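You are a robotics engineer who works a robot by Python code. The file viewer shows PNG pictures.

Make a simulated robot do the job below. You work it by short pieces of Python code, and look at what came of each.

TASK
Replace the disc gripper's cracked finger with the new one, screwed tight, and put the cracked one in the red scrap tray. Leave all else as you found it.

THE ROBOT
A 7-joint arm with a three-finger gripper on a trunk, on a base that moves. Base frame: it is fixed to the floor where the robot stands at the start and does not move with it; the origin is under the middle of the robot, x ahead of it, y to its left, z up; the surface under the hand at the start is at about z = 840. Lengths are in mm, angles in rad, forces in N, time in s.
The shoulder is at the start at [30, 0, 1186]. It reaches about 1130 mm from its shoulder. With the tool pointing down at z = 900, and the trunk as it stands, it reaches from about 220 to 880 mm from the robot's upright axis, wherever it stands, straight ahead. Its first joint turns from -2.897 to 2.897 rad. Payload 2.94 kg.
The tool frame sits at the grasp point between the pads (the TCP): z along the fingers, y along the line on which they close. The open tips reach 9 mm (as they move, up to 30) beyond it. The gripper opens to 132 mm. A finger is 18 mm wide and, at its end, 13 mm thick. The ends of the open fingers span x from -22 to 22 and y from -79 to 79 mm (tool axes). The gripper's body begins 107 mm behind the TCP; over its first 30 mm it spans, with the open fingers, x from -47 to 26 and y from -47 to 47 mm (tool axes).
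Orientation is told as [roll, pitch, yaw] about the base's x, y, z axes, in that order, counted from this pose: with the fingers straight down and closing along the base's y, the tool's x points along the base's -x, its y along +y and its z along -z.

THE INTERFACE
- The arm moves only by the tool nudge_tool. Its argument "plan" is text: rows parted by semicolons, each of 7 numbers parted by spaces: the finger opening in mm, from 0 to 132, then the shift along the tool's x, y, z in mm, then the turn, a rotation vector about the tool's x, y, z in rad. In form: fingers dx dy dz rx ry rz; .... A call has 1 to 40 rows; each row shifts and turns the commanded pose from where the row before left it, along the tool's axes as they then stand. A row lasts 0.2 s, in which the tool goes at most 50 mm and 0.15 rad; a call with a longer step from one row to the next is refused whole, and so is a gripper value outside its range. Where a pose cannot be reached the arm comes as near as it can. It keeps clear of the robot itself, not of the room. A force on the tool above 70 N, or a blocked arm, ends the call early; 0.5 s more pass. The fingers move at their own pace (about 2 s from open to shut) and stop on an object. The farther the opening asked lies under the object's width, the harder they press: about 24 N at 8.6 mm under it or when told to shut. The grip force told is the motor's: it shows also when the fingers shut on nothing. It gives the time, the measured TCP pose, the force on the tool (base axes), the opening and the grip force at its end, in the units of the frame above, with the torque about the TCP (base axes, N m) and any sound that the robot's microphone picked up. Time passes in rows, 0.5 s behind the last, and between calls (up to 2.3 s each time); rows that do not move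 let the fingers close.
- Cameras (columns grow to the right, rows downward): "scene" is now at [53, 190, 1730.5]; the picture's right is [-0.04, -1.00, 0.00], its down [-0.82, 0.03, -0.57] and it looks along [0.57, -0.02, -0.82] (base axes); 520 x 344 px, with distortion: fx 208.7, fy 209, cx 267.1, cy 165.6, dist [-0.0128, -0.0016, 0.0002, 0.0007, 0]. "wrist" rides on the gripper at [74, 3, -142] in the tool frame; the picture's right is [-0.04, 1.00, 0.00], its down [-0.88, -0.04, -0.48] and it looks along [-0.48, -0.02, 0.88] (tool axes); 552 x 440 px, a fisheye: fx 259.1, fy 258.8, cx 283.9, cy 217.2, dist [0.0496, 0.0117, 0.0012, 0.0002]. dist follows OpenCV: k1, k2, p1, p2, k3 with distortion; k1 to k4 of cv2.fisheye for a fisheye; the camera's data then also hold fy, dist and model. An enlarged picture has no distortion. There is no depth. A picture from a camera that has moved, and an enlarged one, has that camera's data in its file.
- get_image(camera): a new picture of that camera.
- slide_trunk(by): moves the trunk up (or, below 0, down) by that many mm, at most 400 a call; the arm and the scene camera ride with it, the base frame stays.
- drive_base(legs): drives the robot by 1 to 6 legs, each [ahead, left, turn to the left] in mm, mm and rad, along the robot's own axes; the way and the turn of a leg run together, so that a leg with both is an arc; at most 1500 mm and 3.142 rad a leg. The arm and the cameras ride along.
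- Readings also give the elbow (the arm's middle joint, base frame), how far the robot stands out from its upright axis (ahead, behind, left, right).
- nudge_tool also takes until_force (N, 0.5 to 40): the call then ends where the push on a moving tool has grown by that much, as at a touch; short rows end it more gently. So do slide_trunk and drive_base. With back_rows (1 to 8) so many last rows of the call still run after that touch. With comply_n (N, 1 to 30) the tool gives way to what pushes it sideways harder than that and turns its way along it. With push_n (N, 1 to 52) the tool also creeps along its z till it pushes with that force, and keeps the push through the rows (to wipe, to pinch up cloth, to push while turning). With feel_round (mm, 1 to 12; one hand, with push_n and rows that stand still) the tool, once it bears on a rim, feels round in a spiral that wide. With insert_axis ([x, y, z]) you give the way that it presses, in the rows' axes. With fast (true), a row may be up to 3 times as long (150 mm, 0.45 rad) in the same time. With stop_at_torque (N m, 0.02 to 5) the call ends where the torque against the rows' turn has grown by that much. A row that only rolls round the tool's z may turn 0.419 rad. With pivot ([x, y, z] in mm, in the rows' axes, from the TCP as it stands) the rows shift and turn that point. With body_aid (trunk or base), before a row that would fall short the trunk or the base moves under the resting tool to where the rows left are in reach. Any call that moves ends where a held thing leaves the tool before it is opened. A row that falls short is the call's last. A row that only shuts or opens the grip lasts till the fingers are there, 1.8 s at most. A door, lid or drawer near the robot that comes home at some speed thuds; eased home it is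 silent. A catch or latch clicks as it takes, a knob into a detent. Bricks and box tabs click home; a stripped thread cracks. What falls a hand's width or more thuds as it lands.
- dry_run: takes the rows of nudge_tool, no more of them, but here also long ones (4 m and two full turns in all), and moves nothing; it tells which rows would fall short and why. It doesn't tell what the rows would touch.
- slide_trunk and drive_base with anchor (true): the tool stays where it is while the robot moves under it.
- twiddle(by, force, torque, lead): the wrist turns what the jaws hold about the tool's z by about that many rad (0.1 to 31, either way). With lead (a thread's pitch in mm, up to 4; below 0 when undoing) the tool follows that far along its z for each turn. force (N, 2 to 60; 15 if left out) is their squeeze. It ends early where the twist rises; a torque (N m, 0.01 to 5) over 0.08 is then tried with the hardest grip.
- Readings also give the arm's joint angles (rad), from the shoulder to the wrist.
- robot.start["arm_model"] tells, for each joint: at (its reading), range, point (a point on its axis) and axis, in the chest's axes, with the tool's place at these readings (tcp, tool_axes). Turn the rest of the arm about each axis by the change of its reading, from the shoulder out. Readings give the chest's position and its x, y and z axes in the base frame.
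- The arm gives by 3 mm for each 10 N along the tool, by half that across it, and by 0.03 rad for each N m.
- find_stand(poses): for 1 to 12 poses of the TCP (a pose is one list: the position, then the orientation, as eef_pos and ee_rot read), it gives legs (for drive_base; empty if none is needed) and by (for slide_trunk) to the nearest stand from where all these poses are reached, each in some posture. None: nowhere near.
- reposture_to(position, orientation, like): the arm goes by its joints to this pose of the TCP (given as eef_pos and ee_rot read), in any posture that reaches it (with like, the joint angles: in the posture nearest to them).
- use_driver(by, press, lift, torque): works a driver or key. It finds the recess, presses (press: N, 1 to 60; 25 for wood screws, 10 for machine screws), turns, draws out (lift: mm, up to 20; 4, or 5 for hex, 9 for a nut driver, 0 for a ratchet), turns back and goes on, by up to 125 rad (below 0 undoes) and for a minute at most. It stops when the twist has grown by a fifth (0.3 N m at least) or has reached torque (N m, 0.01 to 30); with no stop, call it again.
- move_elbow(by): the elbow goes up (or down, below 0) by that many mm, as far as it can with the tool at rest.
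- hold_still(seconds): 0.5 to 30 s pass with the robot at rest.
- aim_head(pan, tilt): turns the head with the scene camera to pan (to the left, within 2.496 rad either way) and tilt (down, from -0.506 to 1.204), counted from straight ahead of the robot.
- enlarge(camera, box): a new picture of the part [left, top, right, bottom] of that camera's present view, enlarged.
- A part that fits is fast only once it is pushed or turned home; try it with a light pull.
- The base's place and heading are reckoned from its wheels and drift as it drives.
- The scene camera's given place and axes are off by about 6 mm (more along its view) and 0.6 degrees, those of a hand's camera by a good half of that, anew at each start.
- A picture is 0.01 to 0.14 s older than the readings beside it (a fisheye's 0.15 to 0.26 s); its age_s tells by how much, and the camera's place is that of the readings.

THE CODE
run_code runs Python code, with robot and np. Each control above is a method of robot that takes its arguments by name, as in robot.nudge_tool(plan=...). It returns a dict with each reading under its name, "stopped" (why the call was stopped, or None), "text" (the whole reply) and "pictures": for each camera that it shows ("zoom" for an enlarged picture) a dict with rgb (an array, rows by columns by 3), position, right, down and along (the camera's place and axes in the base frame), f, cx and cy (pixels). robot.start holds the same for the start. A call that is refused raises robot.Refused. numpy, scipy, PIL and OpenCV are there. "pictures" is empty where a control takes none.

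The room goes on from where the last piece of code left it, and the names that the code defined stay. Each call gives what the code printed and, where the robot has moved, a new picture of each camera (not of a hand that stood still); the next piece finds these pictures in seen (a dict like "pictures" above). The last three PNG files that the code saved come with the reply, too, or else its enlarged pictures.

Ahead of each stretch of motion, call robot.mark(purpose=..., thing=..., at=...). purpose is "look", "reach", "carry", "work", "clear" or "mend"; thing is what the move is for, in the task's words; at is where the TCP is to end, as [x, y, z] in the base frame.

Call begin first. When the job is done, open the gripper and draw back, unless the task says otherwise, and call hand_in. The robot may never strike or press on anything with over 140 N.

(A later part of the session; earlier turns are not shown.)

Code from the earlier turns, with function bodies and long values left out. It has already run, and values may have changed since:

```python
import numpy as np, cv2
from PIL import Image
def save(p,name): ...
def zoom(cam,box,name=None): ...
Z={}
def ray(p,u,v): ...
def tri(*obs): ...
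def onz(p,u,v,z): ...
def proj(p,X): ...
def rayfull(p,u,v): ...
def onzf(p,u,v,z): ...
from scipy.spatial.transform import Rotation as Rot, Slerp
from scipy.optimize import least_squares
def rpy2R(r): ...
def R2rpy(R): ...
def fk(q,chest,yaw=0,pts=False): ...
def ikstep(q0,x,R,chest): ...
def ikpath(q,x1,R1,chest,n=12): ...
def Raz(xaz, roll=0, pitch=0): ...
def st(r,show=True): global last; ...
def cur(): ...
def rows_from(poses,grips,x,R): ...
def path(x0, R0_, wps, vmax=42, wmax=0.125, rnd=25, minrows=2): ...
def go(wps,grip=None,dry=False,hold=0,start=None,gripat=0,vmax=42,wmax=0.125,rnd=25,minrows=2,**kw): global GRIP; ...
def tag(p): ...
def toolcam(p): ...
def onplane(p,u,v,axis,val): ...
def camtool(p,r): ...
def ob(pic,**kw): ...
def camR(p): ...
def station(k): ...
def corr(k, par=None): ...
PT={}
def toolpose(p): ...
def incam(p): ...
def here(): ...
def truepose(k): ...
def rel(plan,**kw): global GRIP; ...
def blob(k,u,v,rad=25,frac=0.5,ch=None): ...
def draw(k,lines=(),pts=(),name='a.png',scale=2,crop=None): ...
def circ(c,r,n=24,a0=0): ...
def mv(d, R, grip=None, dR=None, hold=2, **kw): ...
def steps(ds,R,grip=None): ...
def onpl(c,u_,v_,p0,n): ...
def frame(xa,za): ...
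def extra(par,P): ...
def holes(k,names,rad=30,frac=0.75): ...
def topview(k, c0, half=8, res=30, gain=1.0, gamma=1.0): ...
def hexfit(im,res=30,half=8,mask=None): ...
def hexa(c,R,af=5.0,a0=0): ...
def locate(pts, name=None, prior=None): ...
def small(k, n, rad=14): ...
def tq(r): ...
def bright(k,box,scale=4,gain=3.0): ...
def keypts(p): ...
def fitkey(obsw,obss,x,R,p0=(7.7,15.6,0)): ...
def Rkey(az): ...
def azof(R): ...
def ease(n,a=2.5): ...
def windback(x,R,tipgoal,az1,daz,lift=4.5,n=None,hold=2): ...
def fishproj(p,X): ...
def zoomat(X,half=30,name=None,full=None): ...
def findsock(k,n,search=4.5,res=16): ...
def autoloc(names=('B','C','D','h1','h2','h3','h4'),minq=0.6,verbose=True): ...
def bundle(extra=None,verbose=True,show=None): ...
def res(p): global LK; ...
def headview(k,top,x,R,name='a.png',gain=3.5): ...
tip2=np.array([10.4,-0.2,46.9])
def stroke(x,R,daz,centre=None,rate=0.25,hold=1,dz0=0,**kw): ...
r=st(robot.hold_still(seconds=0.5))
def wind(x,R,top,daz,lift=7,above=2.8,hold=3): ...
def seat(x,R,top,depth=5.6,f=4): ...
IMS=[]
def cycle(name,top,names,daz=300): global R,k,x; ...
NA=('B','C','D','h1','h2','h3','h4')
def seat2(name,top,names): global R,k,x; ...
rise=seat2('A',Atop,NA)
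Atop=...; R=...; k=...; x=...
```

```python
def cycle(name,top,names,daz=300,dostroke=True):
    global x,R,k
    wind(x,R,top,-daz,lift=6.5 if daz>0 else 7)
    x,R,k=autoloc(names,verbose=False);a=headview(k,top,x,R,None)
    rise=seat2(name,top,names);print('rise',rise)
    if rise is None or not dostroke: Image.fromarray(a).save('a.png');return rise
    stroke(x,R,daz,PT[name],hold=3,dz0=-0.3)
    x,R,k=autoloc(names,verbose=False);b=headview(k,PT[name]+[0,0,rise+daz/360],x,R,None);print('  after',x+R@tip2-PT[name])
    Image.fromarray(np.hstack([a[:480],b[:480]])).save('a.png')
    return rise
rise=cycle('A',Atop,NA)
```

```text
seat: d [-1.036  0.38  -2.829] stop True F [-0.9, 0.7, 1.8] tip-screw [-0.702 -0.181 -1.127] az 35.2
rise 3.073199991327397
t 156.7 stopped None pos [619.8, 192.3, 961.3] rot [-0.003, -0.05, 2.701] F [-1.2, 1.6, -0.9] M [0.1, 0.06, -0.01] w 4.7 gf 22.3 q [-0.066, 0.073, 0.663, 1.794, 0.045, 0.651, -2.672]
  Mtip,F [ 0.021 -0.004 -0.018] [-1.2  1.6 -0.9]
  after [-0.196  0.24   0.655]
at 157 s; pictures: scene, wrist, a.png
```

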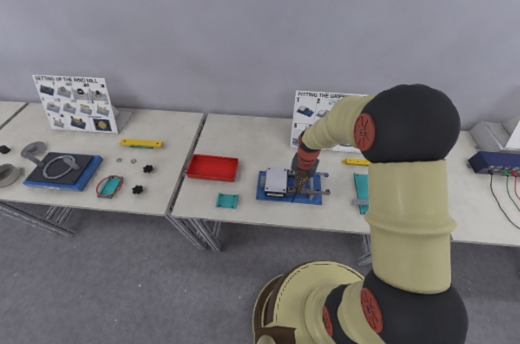

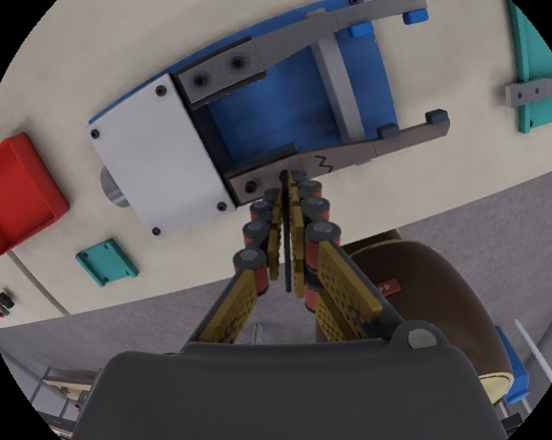

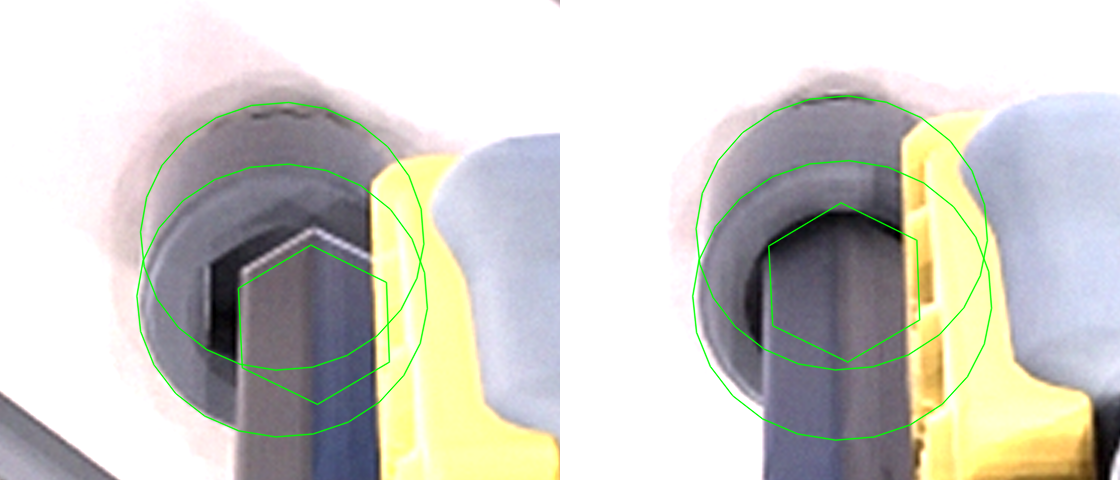

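```python
tip2=np.array([10.85,-0.1,46.9]);kp=np.array([8.7,13.7,np.radians(3.7)]);print(keypts(kp)['tip'])
Btop=PT['B'].copy()
robot.mark(purpose='reach',thing="second screw of the cracked finger",at=list(Btop+[0,0,-4]-Rkey(54)@tip2))
az0=azof(R)%360
t0=x+R@tip2;P=[(x+[0,0,3],R),(x+[0,0,6.5],R),(x+[0,0,8],R)];n=17
for s in ease(n):
    Rs=Rkey(az0+(54-az0)*s);t=t0+[0,0,8];g=Btop+[0,0,3];t=t+(g-t)*np.array([s,s,s**3]);P.append((t-Rs@tip2,Rs))
P+=[P[-1]]*3
r=st(robot.nudge_tool(plan=rows_from(P,[0]*len(P),x,R),fast=True))
NB=('C','D','h1','h2','h3','h4')
x,R,k=autoloc(NB);print(x+R@tip2-Btop,azof(R));headview(k,Btop,x,R)
s=station(k);Z[s+'_A']=zoomat(PT['A'],name='b.png');Z['s30_z']=zoom('scene',[283,176,313,196],'c.png')
```

```text
[10.842  0.    46.831]
t 161.4 stopped None pos [626.3, 212.3, 963.2] rot [0.008, -0.063, -2.198] F [0.5, -0.5, -0.5] M [-0.03, -0.01, 0.02] w 4.7 gf 22.6 q [-0.152, 0.084, 0.656, 1.782, -0.08, 0.656, 2.412]
[('C', 0.9, 0.8, 0.2), ('D', 0.89, 0.8, -0.0), ('h1', 0.93, 1.0, -0.3), ('h2', 0.94, 0.9, -0.7), ('h3', 0.99, 0.7, -0.0)]
loc w35 [-0.753  0.298  0.756] [ 0.215  0.358 -1.72 ] res mm [0.03 0.04 0.05 0.07 0.08]
[-0.455 -0.841  2.712] 54.0797275628462
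at 161 s; pictures: scene, wrist, a.png, b.png, c.png
```

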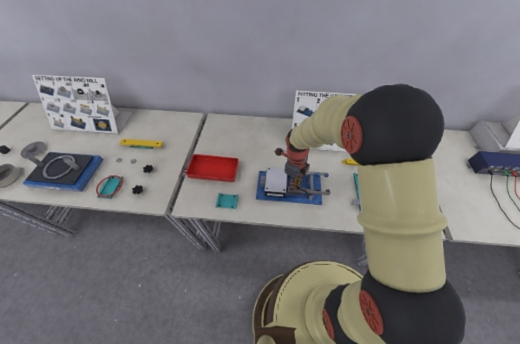

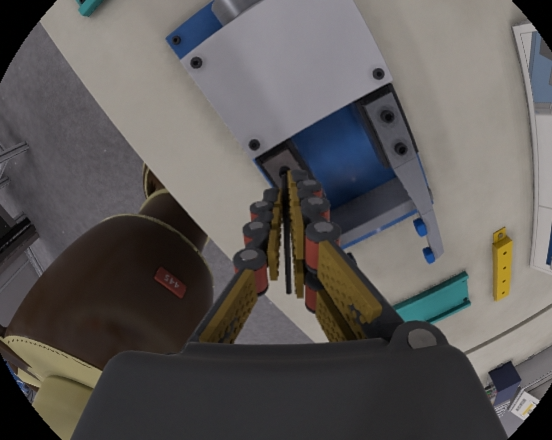

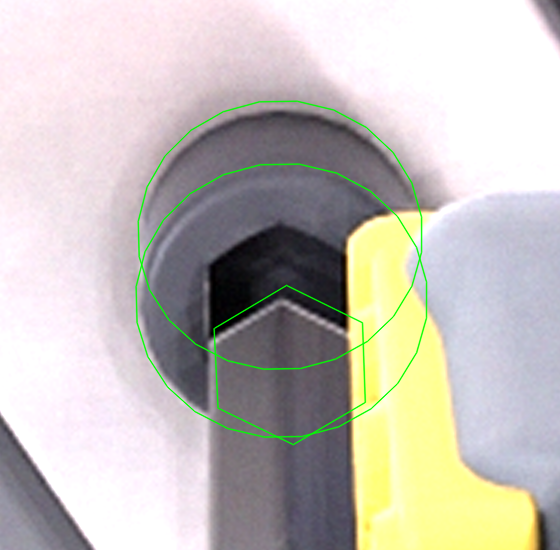

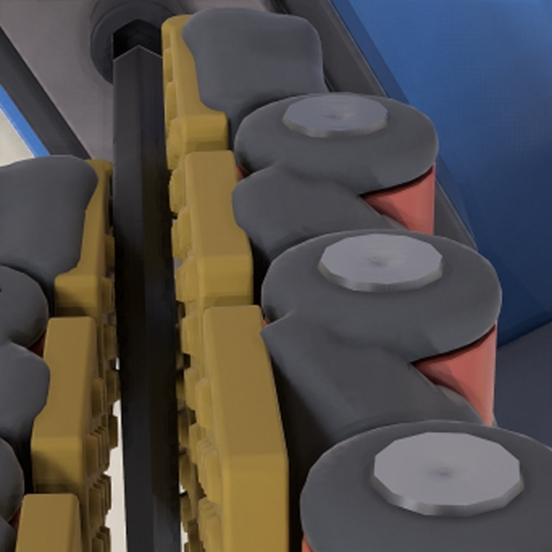

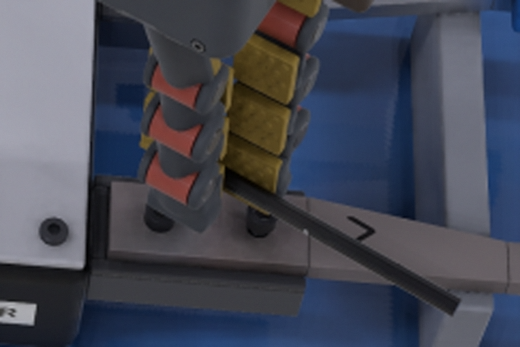

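```python
def findtip(k):
    g=Z[k]['rgb'].astype(np.float32).mean(2);rid=cv2.GaussianBlur(g,(0,0),0.9)-cv2.GaussianBlur(g,(0,0),2.5)
    T=incam(Z[k]);K=keypts(kp);p0=proj(T,K['tipv']);pl=proj(T,K['tipv']+[-1.445,-2.5,0])-p0;pr=proj(T,K['tipv']+[-1.445,2.5,0])-p0
    offs=[pl*s for s in np.linspace(0.1,.9,9)]+[pr*s for s in np.linspace(0.1,.7,7)];best=(-9,)
    for du in np.arange(-6,6.1,.5):
        for dv in np.arange(-25,25.1,.5):
            pts=(np.array(offs)+p0+[du,dv]).astype(np.float32);s=np.median(cv2.remap(rid,pts[None,:,0],pts[None,:,1],cv2.INTER_LINEAR))
            if s>best[0]: best=(s,du,dv)
    o,d=ray(T,*(p0+best[1:]));X=o+d*(K['tipv'][2]-o[2])/d[2]
    return K['tip']+X-K['tipv'],round(float(best[0]),1)
for kk in ['w23_key','w31_key','w32_key','w35_key']: print(kk,findtip(kk))
tip2=findtip(k)[0]
rise=seat2('B',Btop,NB);print(rise)
robot.mark(purpose='work',thing="second screw of the cracked finger",at=list(x))
if rise is not None:
    azB0=azof(R)
    t0=x+R@tip2;P=[]
    for i in range(1,13):
        Rs=Rot.from_euler('z',0.04*i).as_matrix()@R;P.append((t0-Rs@tip2,Rs))
    r=st(robot.nudge_tool(plan=rows_from(P,[0]*len(P),x,R),stop_at_torque=0.08));print(tq(r))
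```

```text
w23_key (array([10.483, -0.166, 46.831]), 13.4)
w31_key (array([10.487, -0.266, 46.831]), 2.0)
w32_key (array([10.838,  0.101, 46.831]), 10.2)
w35_key (array([10.328, -0.222, 46.831]), 10.2)
  seat: d [ 0.857  1.187 -2.813] stop True F [-1.4, -0.8, -0.7] tip-screw [-0.062 -0.222 -2.412] az 54.3
  seat: d [0.062 0.222 2.412] stop True F [-2.7, -0.7, -0.5] tip-screw [-0.079 -0.271 -4.023] az 54.3
0.17692115983306866
t 168.5 stopped None pos [630.8, 211.7, 956.4] rot [0.002, -0.07, -1.721] F [-2.9, -3.6, 1.4] M [-0.13, 0.16, 0.0] w 4.7 gf 22.2 q [-0.161, 0.098, 0.658, 1.782, -0.113, 0.625, 1.972]
(array([ 0.031,  0.024, -0.017]), array([-2.9, -3.6,  1.4]))
at 168 s; pictures: scene, wrist, 312_zoom.png, 313_zoom.png, 314_zoom.png
```

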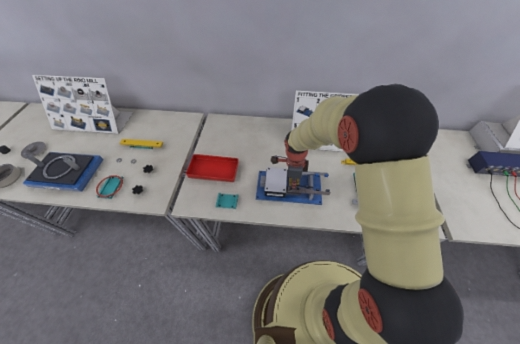

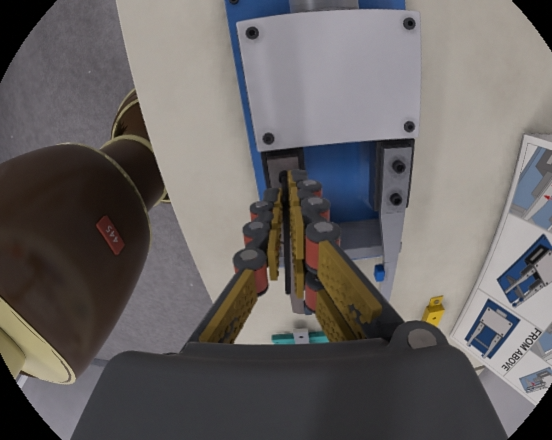

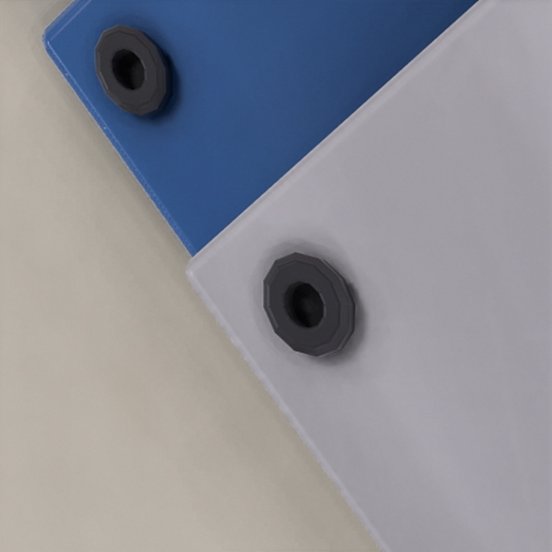

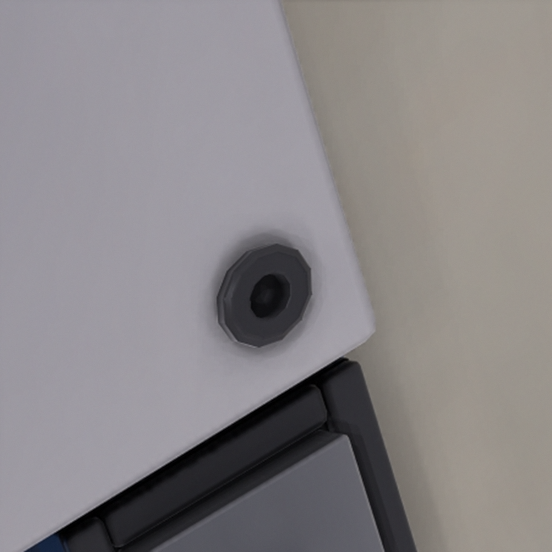

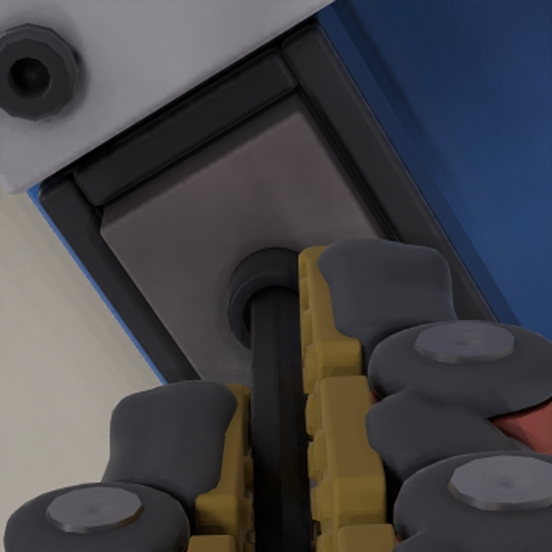

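```python
r=st(robot.hold_still(seconds=0.5),show=False)
x,R,k=autoloc(NB,verbose=False);print(x+R@tip2-PT['B'],azof(R),r['contact_force'])
F=np.array(r['contact_force'])
stroke(x,R,354-azof(R)%360,PT['B']+np.r_[F[:2]*0.12,0],hold=3,dz0=-0.3)
x,R,k=autoloc(NB,verbose=False);print(x+R@tip2-PT['B'],azof(R))
def cycle(name,top,names,daz=300,dostroke=True):
    global x,R,k,tip2
    wind(x,R,top,-daz,lift=6.5 if daz>0 else 7)
    x,R,k=autoloc(names,verbose=False);tp,q=findtip(k);print('  tip',tp,q)
    if q>5: tip2=tp
    a=headview(k,top,x,R,None)
    rise=seat2(name,top,names);print('rise',rise)
    if rise is None or not dostroke: Image.fromarray(a).save('a.png');return rise
    stroke(x,R,daz,PT[name],hold=3,dz0=-0.5)
    x,R,k=autoloc(names,verbose=False);b=headview(k,PT[name]+[0,0,rise+daz/360],x,R,None);print('  after',x+R@tip2-PT[name],azof(R))
    Image.fromarray(np.hstack([a[:480],b[:480]])).save('a.png')
    return rise
Btop=PT['B']+[0,0,0.83]
for i in range(2):
    rise=cycle('B',Btop,NB)
    if rise is None: break
    Btop=Btop+[0,0,.83]
```

```text
[ 0.148 -0.284 -4.073] 81.5891854807642 [-2.3, -2.8, 3.5]
t 174.0 stopped None pos [625.2, 219.2, 957.6] rot [-0.005, -0.072, 3.033] F [-2.4, -1.3, 0.9] M [-0.03, 0.13, -0.08] w 4.7 gf 22.5 q [-0.127, 0.096, 0.677, 1.749, 0.035, 0.684, -2.934]
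  Mtip,F [ 0.032  0.022 -0.07 ] [-2.4 -1.3  0.9]
[-0.691  0.442 -3.581] -6.082618297328436
  tip [10.79  -0.002 46.831] 9.8
  seat: d [-2.874  0.189 -2.533] stop True F [0.8, -3.2, -0.7] tip-screw [-0.298 -0.159 -1.464] az 54.1
  seat: d [0.298 0.159 2.294] stop False F [-1.1, -0.9, 2.1] tip-screw [-0.272 -0.255 -3.566] az 54.1
rise 0.6340915384849497
t 187.5 stopped None pos [623.5, 220.7, 958.3] rot [0.01, -0.056, 3.035] F [-0.8, -4.1, 7.7] M [-0.18, 0.01, -0.05] w 4.7 gf 23.0 q [-0.141, 0.094, 0.672, 1.759, 0.007, 0.672, -2.899]
  Mtip,F [ 0.024  0.034 -0.016] [-0.8 -4.1  7.7]
  after [-0.558  0.337 -2.965] -6.024373896424214
  tip [11.097  0.161 46.831] 8.3
  seat: d [-0.018 -0.323 -1.071] stop True F [0.3, -0.1, -0.9] tip-screw [ 1.618 -0.648  1.15 ] az 54.2
  seat: d [-1.618  0.648  0.51 ] stop False F [-1.9, 0.0, 2.6] tip-screw [-0.218 -0.277 -2.452] az 54.1
rise 1.7483688420032424
t 200.5 stopped None pos [624.0, 220.2, 959.6] rot [0.001, -0.057, 3.038] F [-0.9, -4.2, 3.6] M [-0.16, 0.02, -0.03] w 4.7 gf 22.8 q [-0.136, 0.086, 0.677, 1.763, 0.019, 0.667, -2.916]
  Mtip,F [0.043 0.007 0.006] [-0.9 -4.2  3.6]
  after [-0.606  0.087 -2.174] -5.937047399708722
at 201 s; pictures: scene, wrist, a.png
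```

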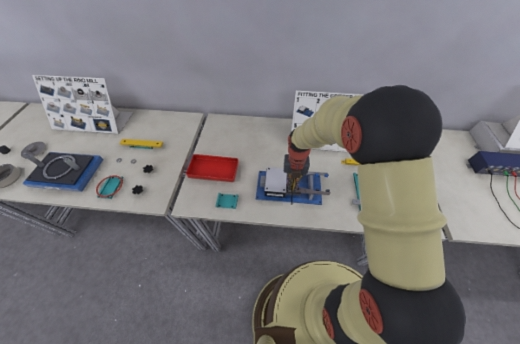

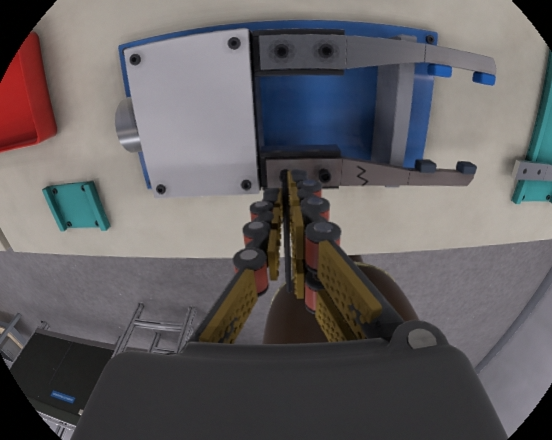

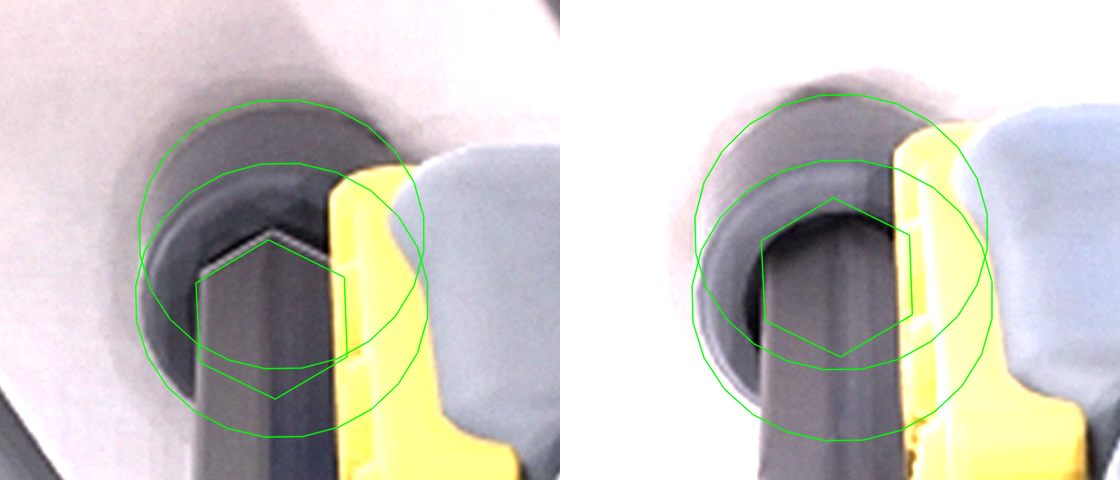

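```python
s=station(k);Z[s+'_A']=zoomat(PT['A'],name='b.png',half=24);Z['s31_z']=zoom('scene',[283,176,313,196],'c.png')
def height(kk,n,z0=3):
    PT['Atmp']=PT[n]+[0,0,z0];uv,q,X=findsock(kk,'Atmp',search=2.5);del PT['Atmp'];o,d=ray(corr(kk),*uv)
    t=((PT[n]-o)[:2]@d[:2])/(d[:2]@d[:2]);Y=o+t*d;return Y-PT[n],q
print(height(s+'_A','A'))
Image.fromarray(topview(s+'_A',PT['A']+[0,0,3.3],gain=3.5)).save('a.png')
```

```text
(array([ 0.073, -0.282,  3.686]), 0.8565065264701843)
at 201 s; pictures: b.png, c.png, a.png
```

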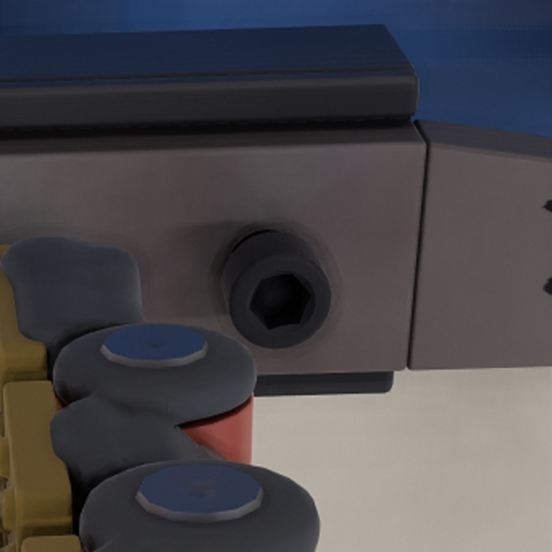

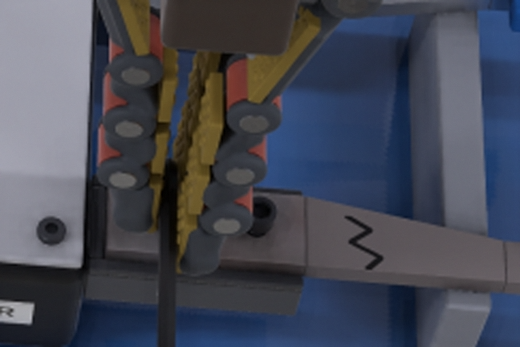

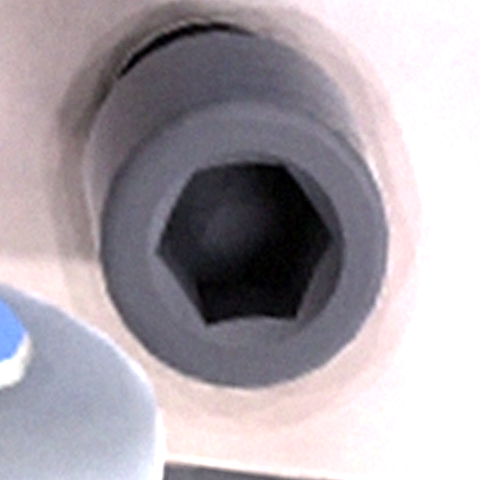

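```python
def wind(x,R,top,daz,lift=7,above=3,hold=5):
    t0=x+R@tip2;P=[(x+[0,0,lift*.4],R),(x+[0,0,lift*.85],R)]
    goal=top+[0,0,above];n=int(abs(np.radians(daz))/0.36)+4;az0=azof(R);tilt=Rot.from_matrix(R@Rkey(az0).T).as_rotvec()
    for s in ease(n,4):
        Rs=Rot.from_rotvec(tilt*(1-s)).as_matrix()@Rkey(az0+daz*s);t=t0+[0,0,lift]+(goal-t0-[0,0,lift])*s
        P.append((t-Rs@tip2,Rs))
    P+=[P[-1]]*hold
    return st(robot.nudge_tool(plan=rows_from(P,[0]*len(P),x,R),fast=True),show=False)
def mouth(kk,n,z0):
    # height of the head from the far edge of the round mouth seen beside the key
    c=corr(kk);g=cv2.GaussianBlur(Z[kk]['rgb'].astype(np.float32).mean(2),(0,0),0.7);dirc=(c['position']-PT[n]);a0=np.arctan2(dirc[1],dirc[0]);best=(-99,)
    for dz in np.arange(z0-2.5,z0+2.5,.05):
        s=[]
        for a in a0+np.radians(np.linspace(-35,35,9)):
            e=np.array([np.cos(a),np.sin(a),0]);f=lambda rr:cv2.getRectSubPix(g,(1,1),tuple(map(float,proj(c,PT[n]+[0,0,dz]+rr*e))))[0,0]
            s.append(f(3.35)-f(3.0))
        if np.mean(s)>best[0]: best=(np.mean(s),dz)
    return round(best[1],2)
print([mouth(kk,'A',z) for kk,z in [('w24_key',1.2),('w27_key',2)]],mouth(k,'B',2.5))
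for i in range(2):
    rise=cycle('B',Btop,NB)
    if rise is None: break
    Btop=Btop+[0,0,.83];print('mouth',mouth(k,'B',Btop[2]-PT['B'][2]),'expected',Btop[2]-PT['B'][2])
```

```text
[np.float64(1.7), np.float64(2.6)] 2.5
  tip [11.464  0.125 46.831] 8.6
  seat: d [-0.628 -0.588 -0.506] stop True F [-0.3, -0.2, -0.6] tip-screw [0.651 1.501 1.721] az 54.2
  seat: d [-0.651 -1.501  0.769] stop True F [-1.4, 0.8, 0.4] tip-screw [-0.475  0.291  0.978] az 54.2
  seat: d [ 0.475 -0.291  1.512] stop True F [0.0, 0.2, -0.2] tip-screw [-0.257 -0.348 -0.455] az 54.2
rise 3.7446118845994762
t 216.1 stopped None pos [624.7, 220.1, 961.3] rot [-0.007, -0.068, 3.035] F [-0.4, -0.9, 0.3] M [-0.04, -0.01, -0.01] w 4.7 gf 23.1 q [-0.129, 0.084, 0.674, 1.756, 0.035, 0.689, -2.934]
  Mtip,F [ 0.003 -0.027 -0.002] [-0.4 -0.9  0.3]
  after [-0.127  0.166  1.607] -5.950735709554161
mouth 3.07 expected 3.3200000000001637
  tip [11.627 -0.019 46.831] 11.2
  seat: d [-0.214  0.146 -1.885] stop True F [-0.6, 0.4, -1.0] tip-screw [-0.294 -1.062  1.887] az 54.2
  seat: d [0.294 1.062 1.433] stop True F [0.2, 0.3, 0.3] tip-screw [0.365 0.262 2.129] az 54.2
  seat: d [-0.365 -0.262  1.191] stop True F [-0.5, 0.1, 1.8] tip-screw [ 0.024 -0.136  1.64 ] az 54.2
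  seat: d [-0.024  0.136  1.68 ] stop True F [0.3, 0.1, 0.2] tip-screw [ 0.088 -0.15   1.584] az 54.2
rise None
at 229 s; pictures: scene, wrist, a.png
```

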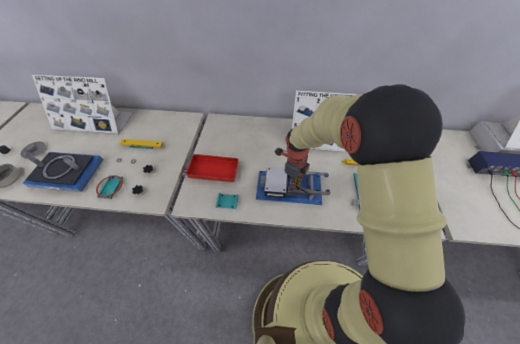

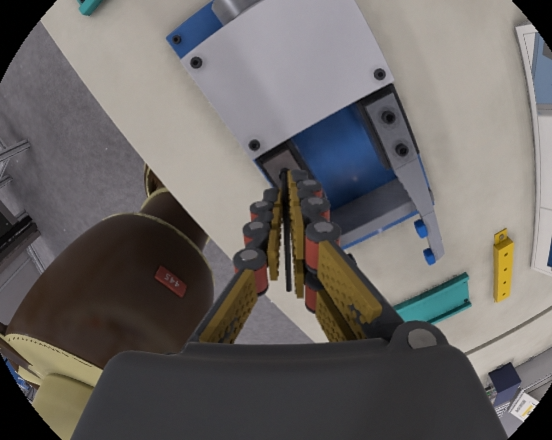

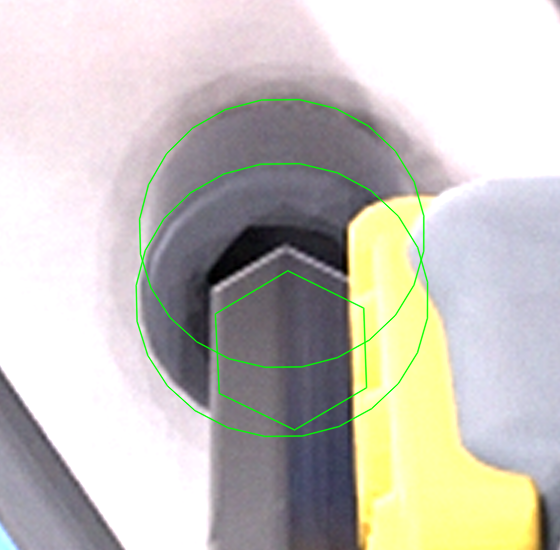

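```python
s=station(k);Z[s+'_end']=zoom('wrist',[258,262,318,322],'a.png');Z['s32_f']=zoom('scene',[268,170,328,210],'b.png')
headview(k,Btop,x,R,'c.png');print(findtip(k),mouth(k,'B',3.2))
```

```text
(array([13.205, -0.507, 46.831]), 1.7) 3.15
at 229 s; pictures: a.png, b.png, c.png
```

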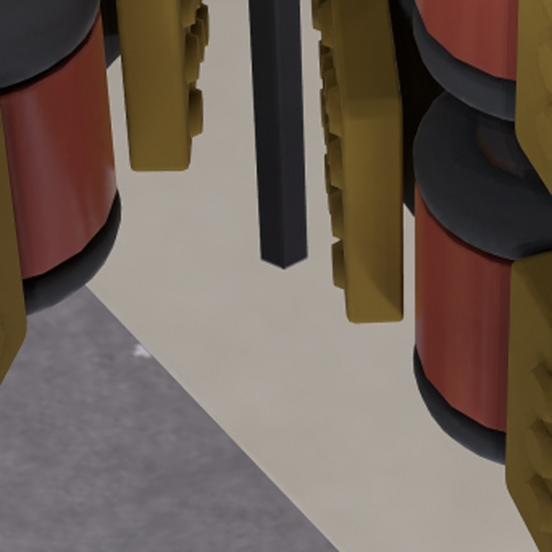

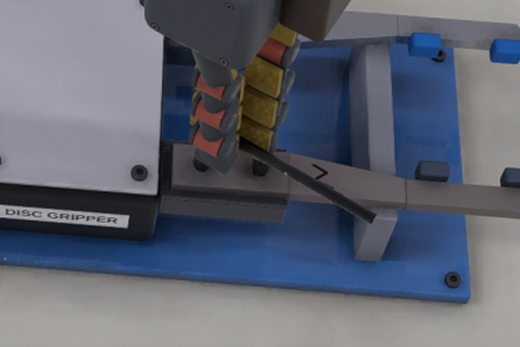

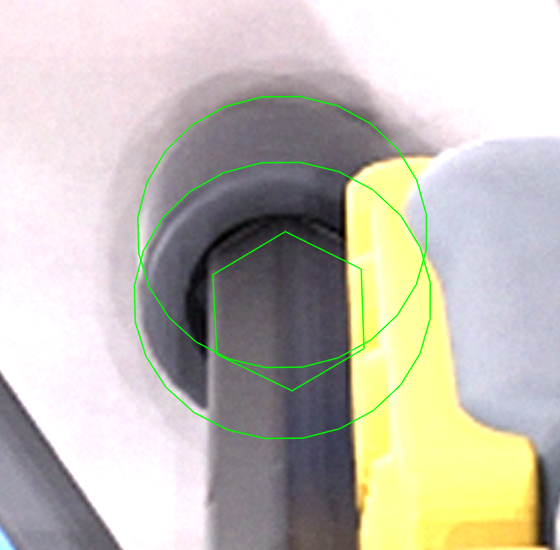

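```python
def refit(tipx,kend,uv):
    global kp,tip2
    T=incam(Z[kend]);Tk=incam(Z['w35_key']);v0=proj(Tk,np.array([tipx,0,46.83])+keypts(kp)['tipv']-keypts(kp)['tip'])[1]
    def res(p):
        K=keypts(p);return [proj(Tk,K['tipv'])[1]-v0,(proj(T,K['endv'])-uv)[1],(p[1]-(13.7-9*(p[2]-.055)))*10]
    o=least_squares(res,kp,x_scale=[1,1,.01]);return o.x
pn=refit(11.63,s+'_end',(284,268));print(pn,np.degrees(pn[2]),keypts(pn)['tip'])
kp=pn;tip2=keypts(kp)['tip']
def pstroke(x,R,daz,centre,push=3.5,hold=1,**kw):
    t0=x+R@tip2;c0=np.array([centre[0],centre[1],t0[2]]);az0=azof(R);tilt=Rot.from_matrix(R@Rkey(az0).T).as_rotvec()
    n=min(40-hold,int(abs(np.radians(daz))/0.147)+2);P=[]
    for s in ease(n,2):
        Rs=Rot.from_rotvec(tilt*max(0,1-5*s)).as_matrix()@Rkey(az0+daz*s);t=t0+(c0-t0)*min(1,5*s)+[0,0,daz*s/360*1.0]
        P.append((t-Rs@tip2,Rs))
    P+=[P[-1]]*hold
    r=st(robot.nudge_tool(plan=rows_from(P,[0]*len(P),x,R),push_n=push,**kw));print('  Mtip,F',*tq(r));return r
pstroke(x,R,298,PT['B'],hold=3)
x,R,k=autoloc(NB,verbose=False);print('after',x+R@tip2-PT['B'],azof(R),'mouth',mouth(k,'B',4));headview(k,PT['B']+[0,0,4],x,R);
```

```text
[ 9.826 13.714  0.053] 3.063935857152364 [11.6    0.    46.866]
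t 236.8 stopped None pos [622.1, 219.5, 960.0] rot [0.0, -0.055, 3.0] F [-0.2, -0.7, 4.1] M [-0.07, -0.03, -0.01] w 4.7 gf 22.5 q [-0.134, 0.079, 0.679, 1.765, 0.024, 0.667, -2.887]
  Mtip,F [-0.032 -0.003 -0.004] [-0.2 -0.7  4.1]
after [-0.465  0.027 -0.938] -7.963387762491604 mouth 3.9
at 237 s; pictures: scene, wrist, a.png
```

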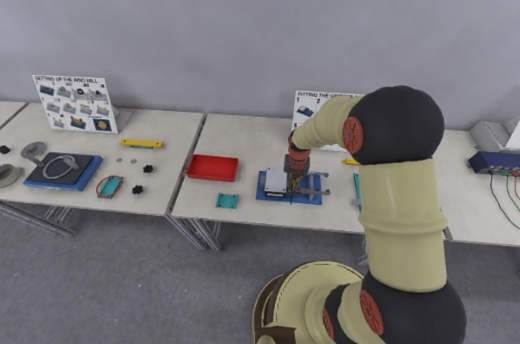

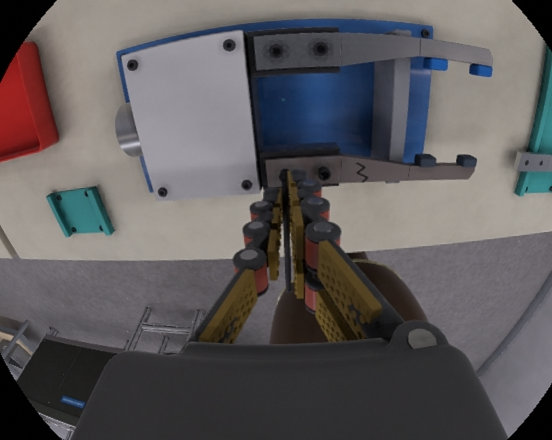

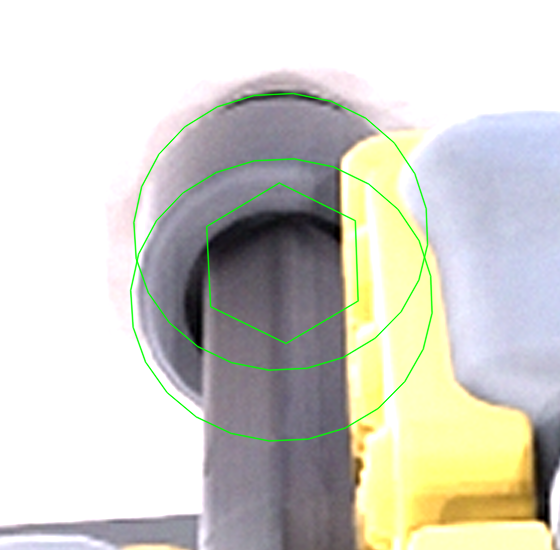

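```python
tip2=tip2+[0,0,-0.4]
def seat3(name,top,names):
    global x,R,k
    for attempt in range(4):
        d=top-(x+R@tip2);h=-d[2]
        if attempt==0 and h>1:
            ds=[[d[0]*.6,d[1]*.6,-(h-1)*.5],[d[0]*.4,d[1]*.4,-(h-1)*.5]]+[[0,0,-1.2]]*5
        else:
            ds=[[d[0]*.6,d[1]*.6,0.3],[d[0]*.4,d[1]*.4,0]]+[[0,0,-(5+h)/5]]*5
        r=st(robot.nudge_tool(plan=steps(ds,R,0),until_force=3),show=False)
        x,R,k=autoloc(names,verbose=False);t=x+R@tip2;print('  seat: d',d,'stop',bool(r['stopped']),'F',r['contact_force'],'tip-top',t-top,'az',round(azof(R),1))
        if t[2]<top[2]-1.0 and np.linalg.norm((t-top)[:2])<1.0: return True
    return False
def cycle(name,rise,names,daz=300,**kw):
    global x,R,k,tip2
    top=PT[name]+[0,0,rise]
    wind(x,R,top,-daz,lift=7.5,above=3.5,hold=4)
    x,R,k=autoloc(names,verbose=False);tp,q=findtip(k);print('  tip',tp,q)
    if q>5: tip2=np.r_[tp[:2],tip2[2]]
    a=headview(k,top,x,R,None)
    if not seat3(name,top,names): Image.fromarray(a).save('a.png');return None
    pstroke(x,R,daz,PT[name],hold=3,**kw)
    x,R,k=autoloc(names,verbose=False);m=mouth(k,name,rise+daz/360);b=headview(k,PT[name]+[0,0,m],x,R,None);print('  after',x+R@tip2-PT[name],azof(R),'mouth',m)
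    Image.fromarray(np.hstack([a[:480],b[:480]])).save('a.png')
    return m
m=cycle('B',3.9,NB)
```

```text
tip [11.706 -0.046 46.866] 10.5
  seat: d [ 0.655  0.1   -1.854] stop True F [-0.1, 0.2, 1.0] tip-top [ 0.397 -0.109 -1.115] az 52.3
t 251.7 stopped None pos [623.4, 220.1, 963.5] rot [0.0, -0.057, 3.003] F [-1.9, -1.4, 1.5] M [0.02, 0.02, -0.02] w 4.7 gf 22.6 q [-0.133, 0.08, 0.672, 1.765, 0.028, 0.677, -2.894]
  Mtip,F [ 0.088 -0.056 -0.005] [-1.9 -1.4  1.5]
  after [-0.036 -0.068  2.301] -7.85408193489632 mouth 2.93
at 252 s; pictures: scene, wrist, a.png
```

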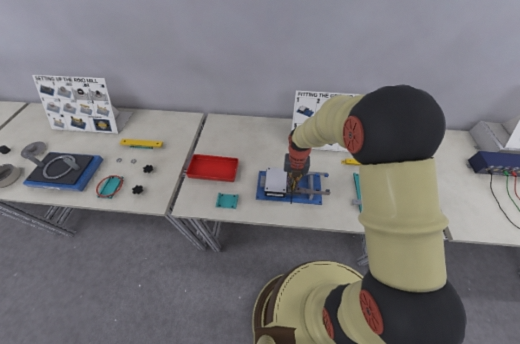

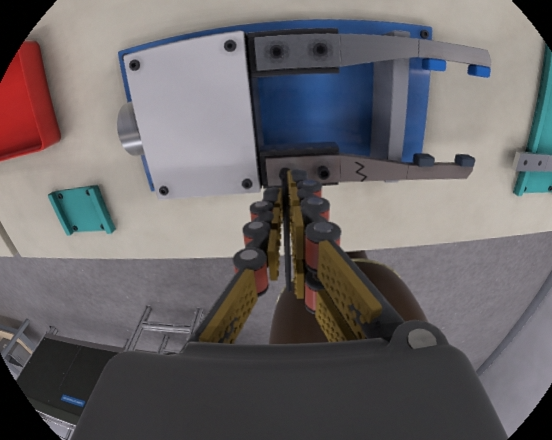

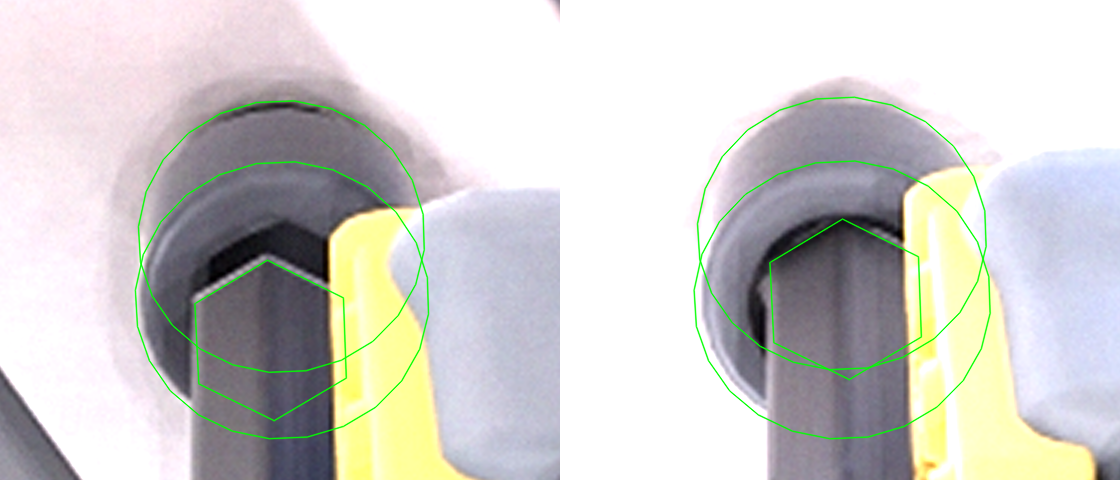

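```python
Atop=PT['A']+[0,0,3.7]
robot.mark(purpose='work',thing="first screw of the cracked finger",at=list(Atop+[0,0,-4]-Rkey(33.5)@tip2))
az0=azof(R)%360
t0=x+R@tip2;P=[(x+[0,0,2.5],R),(x+[0,0,5.5],R),(x+[0,0,7],R)];n=19
for s_ in ease(n,4):
    Rs=Rkey(az0+(33.5-az0)*s_);t=t0+[0,0,7];g=Atop+[0,0,4];t=t+(g-t)*np.array([s_,s_,s_**3]);P.append((t-Rs@tip2,Rs))
P+=[P[-1]]*4
r=st(robot.nudge_tool(plan=rows_from(P,[0]*len(P),x,R),fast=True))
x,R,k=autoloc(NB);print(x+R@tip2-Atop,azof(R),findtip(k));headview(k,Atop,x,R)
s=station(k);Z[s+'_B']=zoomat(PT['B'],name='b.png',half=24);print(height(s+'_B','B',4))
Image.fromarray(topview(s+'_B',PT['B']+[0,0,4],gain=3.5)).save('c.png')
```

```text
t 257.0 stopped None pos [620.4, 184.1, 967.1] rot [-0.001, -0.056, -2.558] F [-0.3, -1.2, 0.0] M [0.02, -0.02, 0.01] w 4.7 gf 22.8 q [-0.08, 0.058, 0.67, 1.789, -0.042, 0.668, 2.67]
[('C', 0.86, 0.3, 0.6), ('D', 0.86, 0.3, 0.5), ('h1', 0.94, 0.3, 0.2), ('h2', 0.93, 0.2, 0.0), ('h3', 0.97, 0.2, 0.5)]
loc w62 [-0.233 -0.447  0.419] [ 0.147  0.202 -2.342] res mm [0.01 0.03 0.02 0.05 0.04]
[ 0.108 -0.022  2.96 ] 33.470709521336914 (array([11.862, -0.04 , 46.866]), 11.1)
(array([ 0.027, -0.159,  2.803]), 0.8504949808120728)
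at 257 s; pictures: scene, wrist, a.png, b.png, c.png
```

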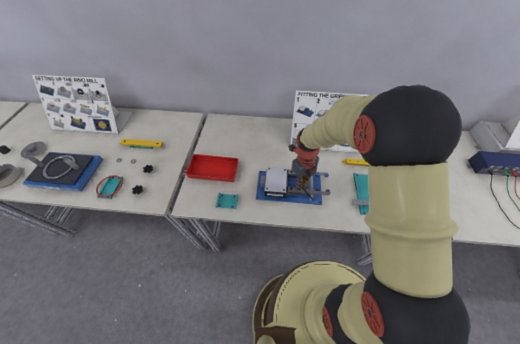

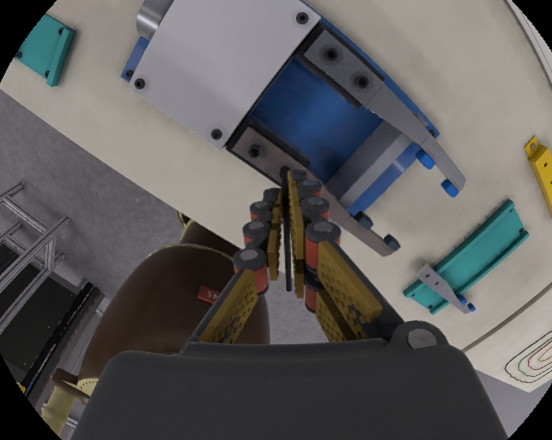

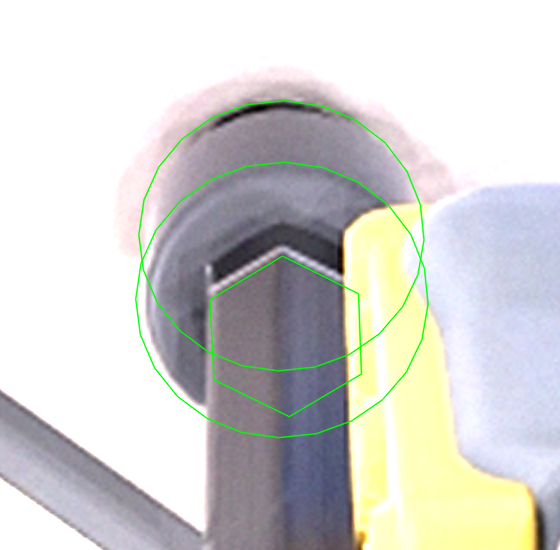

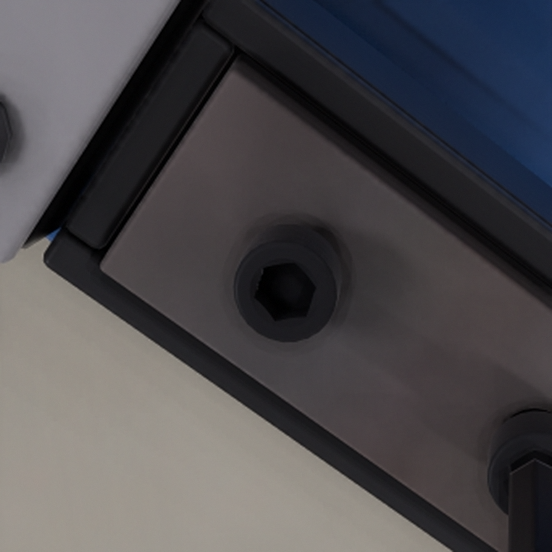

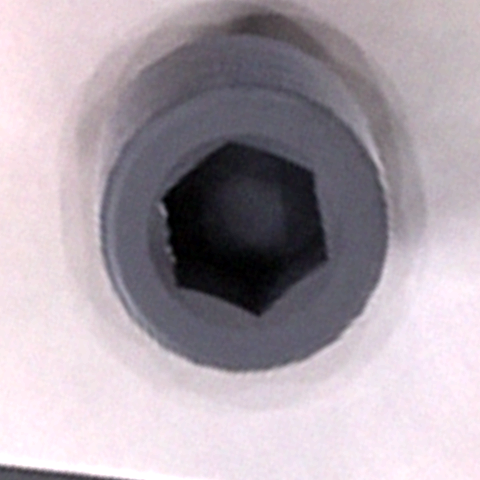

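```python
tip2=np.r_[findtip(k)[0][:2],tip2[2]]
ok=seat3('A',Atop,NB)
if ok:
    pstroke(x,R,200,PT['A'],hold=3)
    x,R,k=autoloc(NB,verbose=False);m=mouth(k,'A',4);headview(k,PT['A']+[0,0,m],x,R);print('after',x+R@tip2-PT['A'],azof(R),'mouth',m)
```

```text
seat: d [-0.242 -0.059 -2.952] stop True F [0.3, 0.6, 1.5] tip-top [-0.102  0.112 -3.762] az 33.5
t 265.0 stopped None pos [634.7, 196.3, 961.1] rot [0.004, -0.057, 0.928] F [-1.1, 0.3, 4.3] M [0.01, 0.03, -0.03] w 4.7 gf 22.6 q [-0.061, 0.065, 0.665, 1.815, 0.091, 0.564, -0.946]
  Mtip,F [ 0.027 -0.046 -0.02 ] [-1.1  0.3  4.3]
after [ 1.25   0.888 -1.202] -126.50939283203556 mouth 5.35
at 265 s; pictures: scene, wrist, a.png
```

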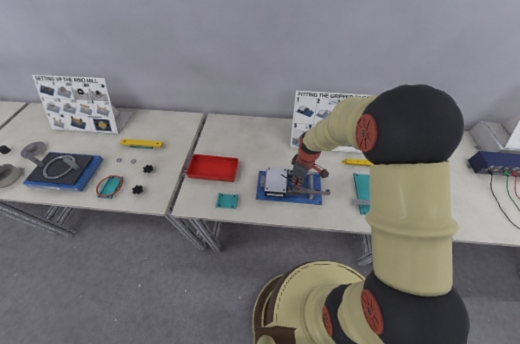

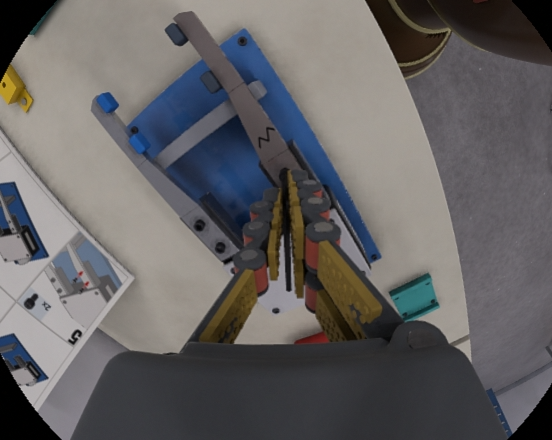

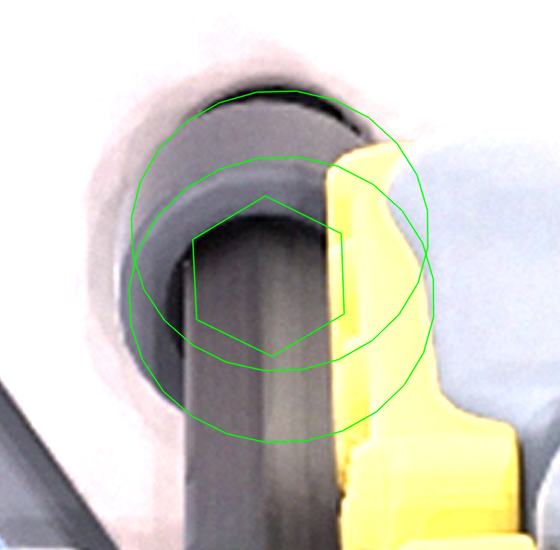

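```python
x,R,k=autoloc(('C','D','h1','h2','h3','h4','p1','p2'));print(x+R@tip2-PT['A'])
p=zoom('wrist',[15,280,65,330],'a.png');p=zoom('wrist',[50,245,120,315],'b.png')
```

```text
[('C', 0.91, -1.2, -0.1), ('D', 0.92, -1.1, -0.1), ('h1', 0.69, -3.8, -3.0), ('h2', 0.47, -3.8, -4.0), ('h3', 0.6, 0.0, -1.0), ('h4', 0.97, -0.8, -0.0), ('p1', 0.97, -1.2, 0.2), ('p2', 0.99, -0.4, 1.0)]
loc w65 [1.052 0.162 0.065] [-1.65  -0.585  1.685] res mm [0.03 0.04 3.68 1.33 0.05 0.08 0.49]
[ 0.644  0.68  -0.483]
at 265 s; pictures: a.png, b.png
```

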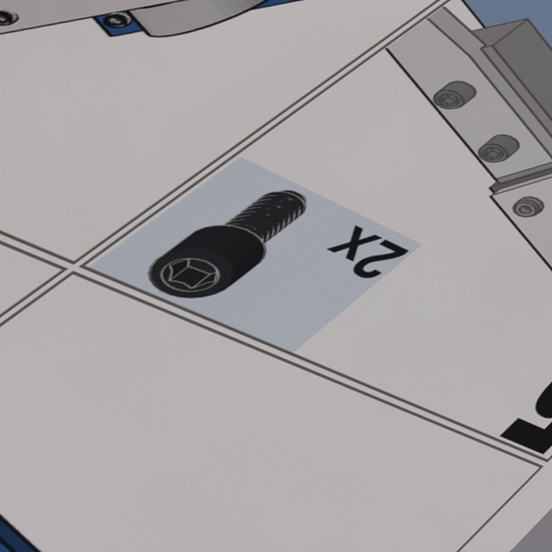

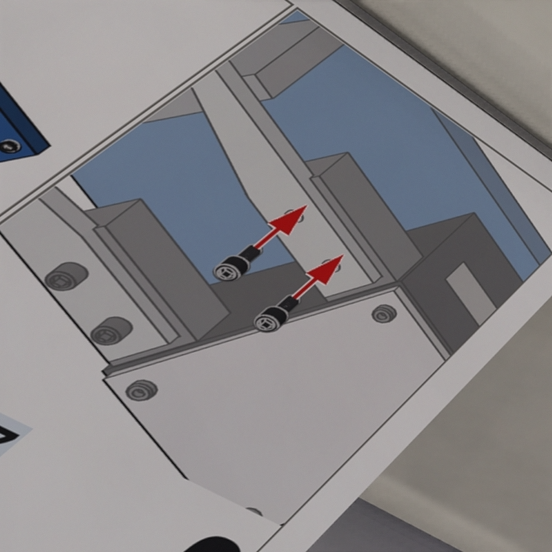

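```python
pstroke(x,R,100,PT['A'],hold=3)
x,R,k=autoloc(NB);m=mouth(k,'A',4);headview(k,PT['A']+[0,0,m],x,R);print('after',x+R@tip2-PT['A'],azof(R),'mouth',m)
```

```text
t 268.4 stopped None pos [619.3, 193.2, 960.3] rot [-0.001, -0.046, 2.678] F [1.0, 0.3, 4.4] M [0.01, -0.04, 0.04] w 4.7 gf 23.1 q [-0.07, 0.058, 0.686, 1.789, 0.044, 0.644, -2.644]
  Mtip,F [0.015 0.045 0.033] [1.  0.3 4.4]
[('C', 0.86, 0.2, -1.1), ('D', 0.88, 0.3, -1.3), ('h1', 0.95, 0.7, -1.2), ('h2', 0.92, 0.9, -1.7), ('h3', 0.99, 0.3, -1.3), ('h4', 0.99, 0.3, -1.7)]
loc w66 [-0.264  0.846  0.713] [0.534 0.351 1.51 ] res mm [0.06 0.08 0.04 0.07 0.08 0.03]
after [-0.956  0.182 -0.481] -26.354998516539712 mouth 5.15
at 268 s; pictures: scene, wrist, a.png
```

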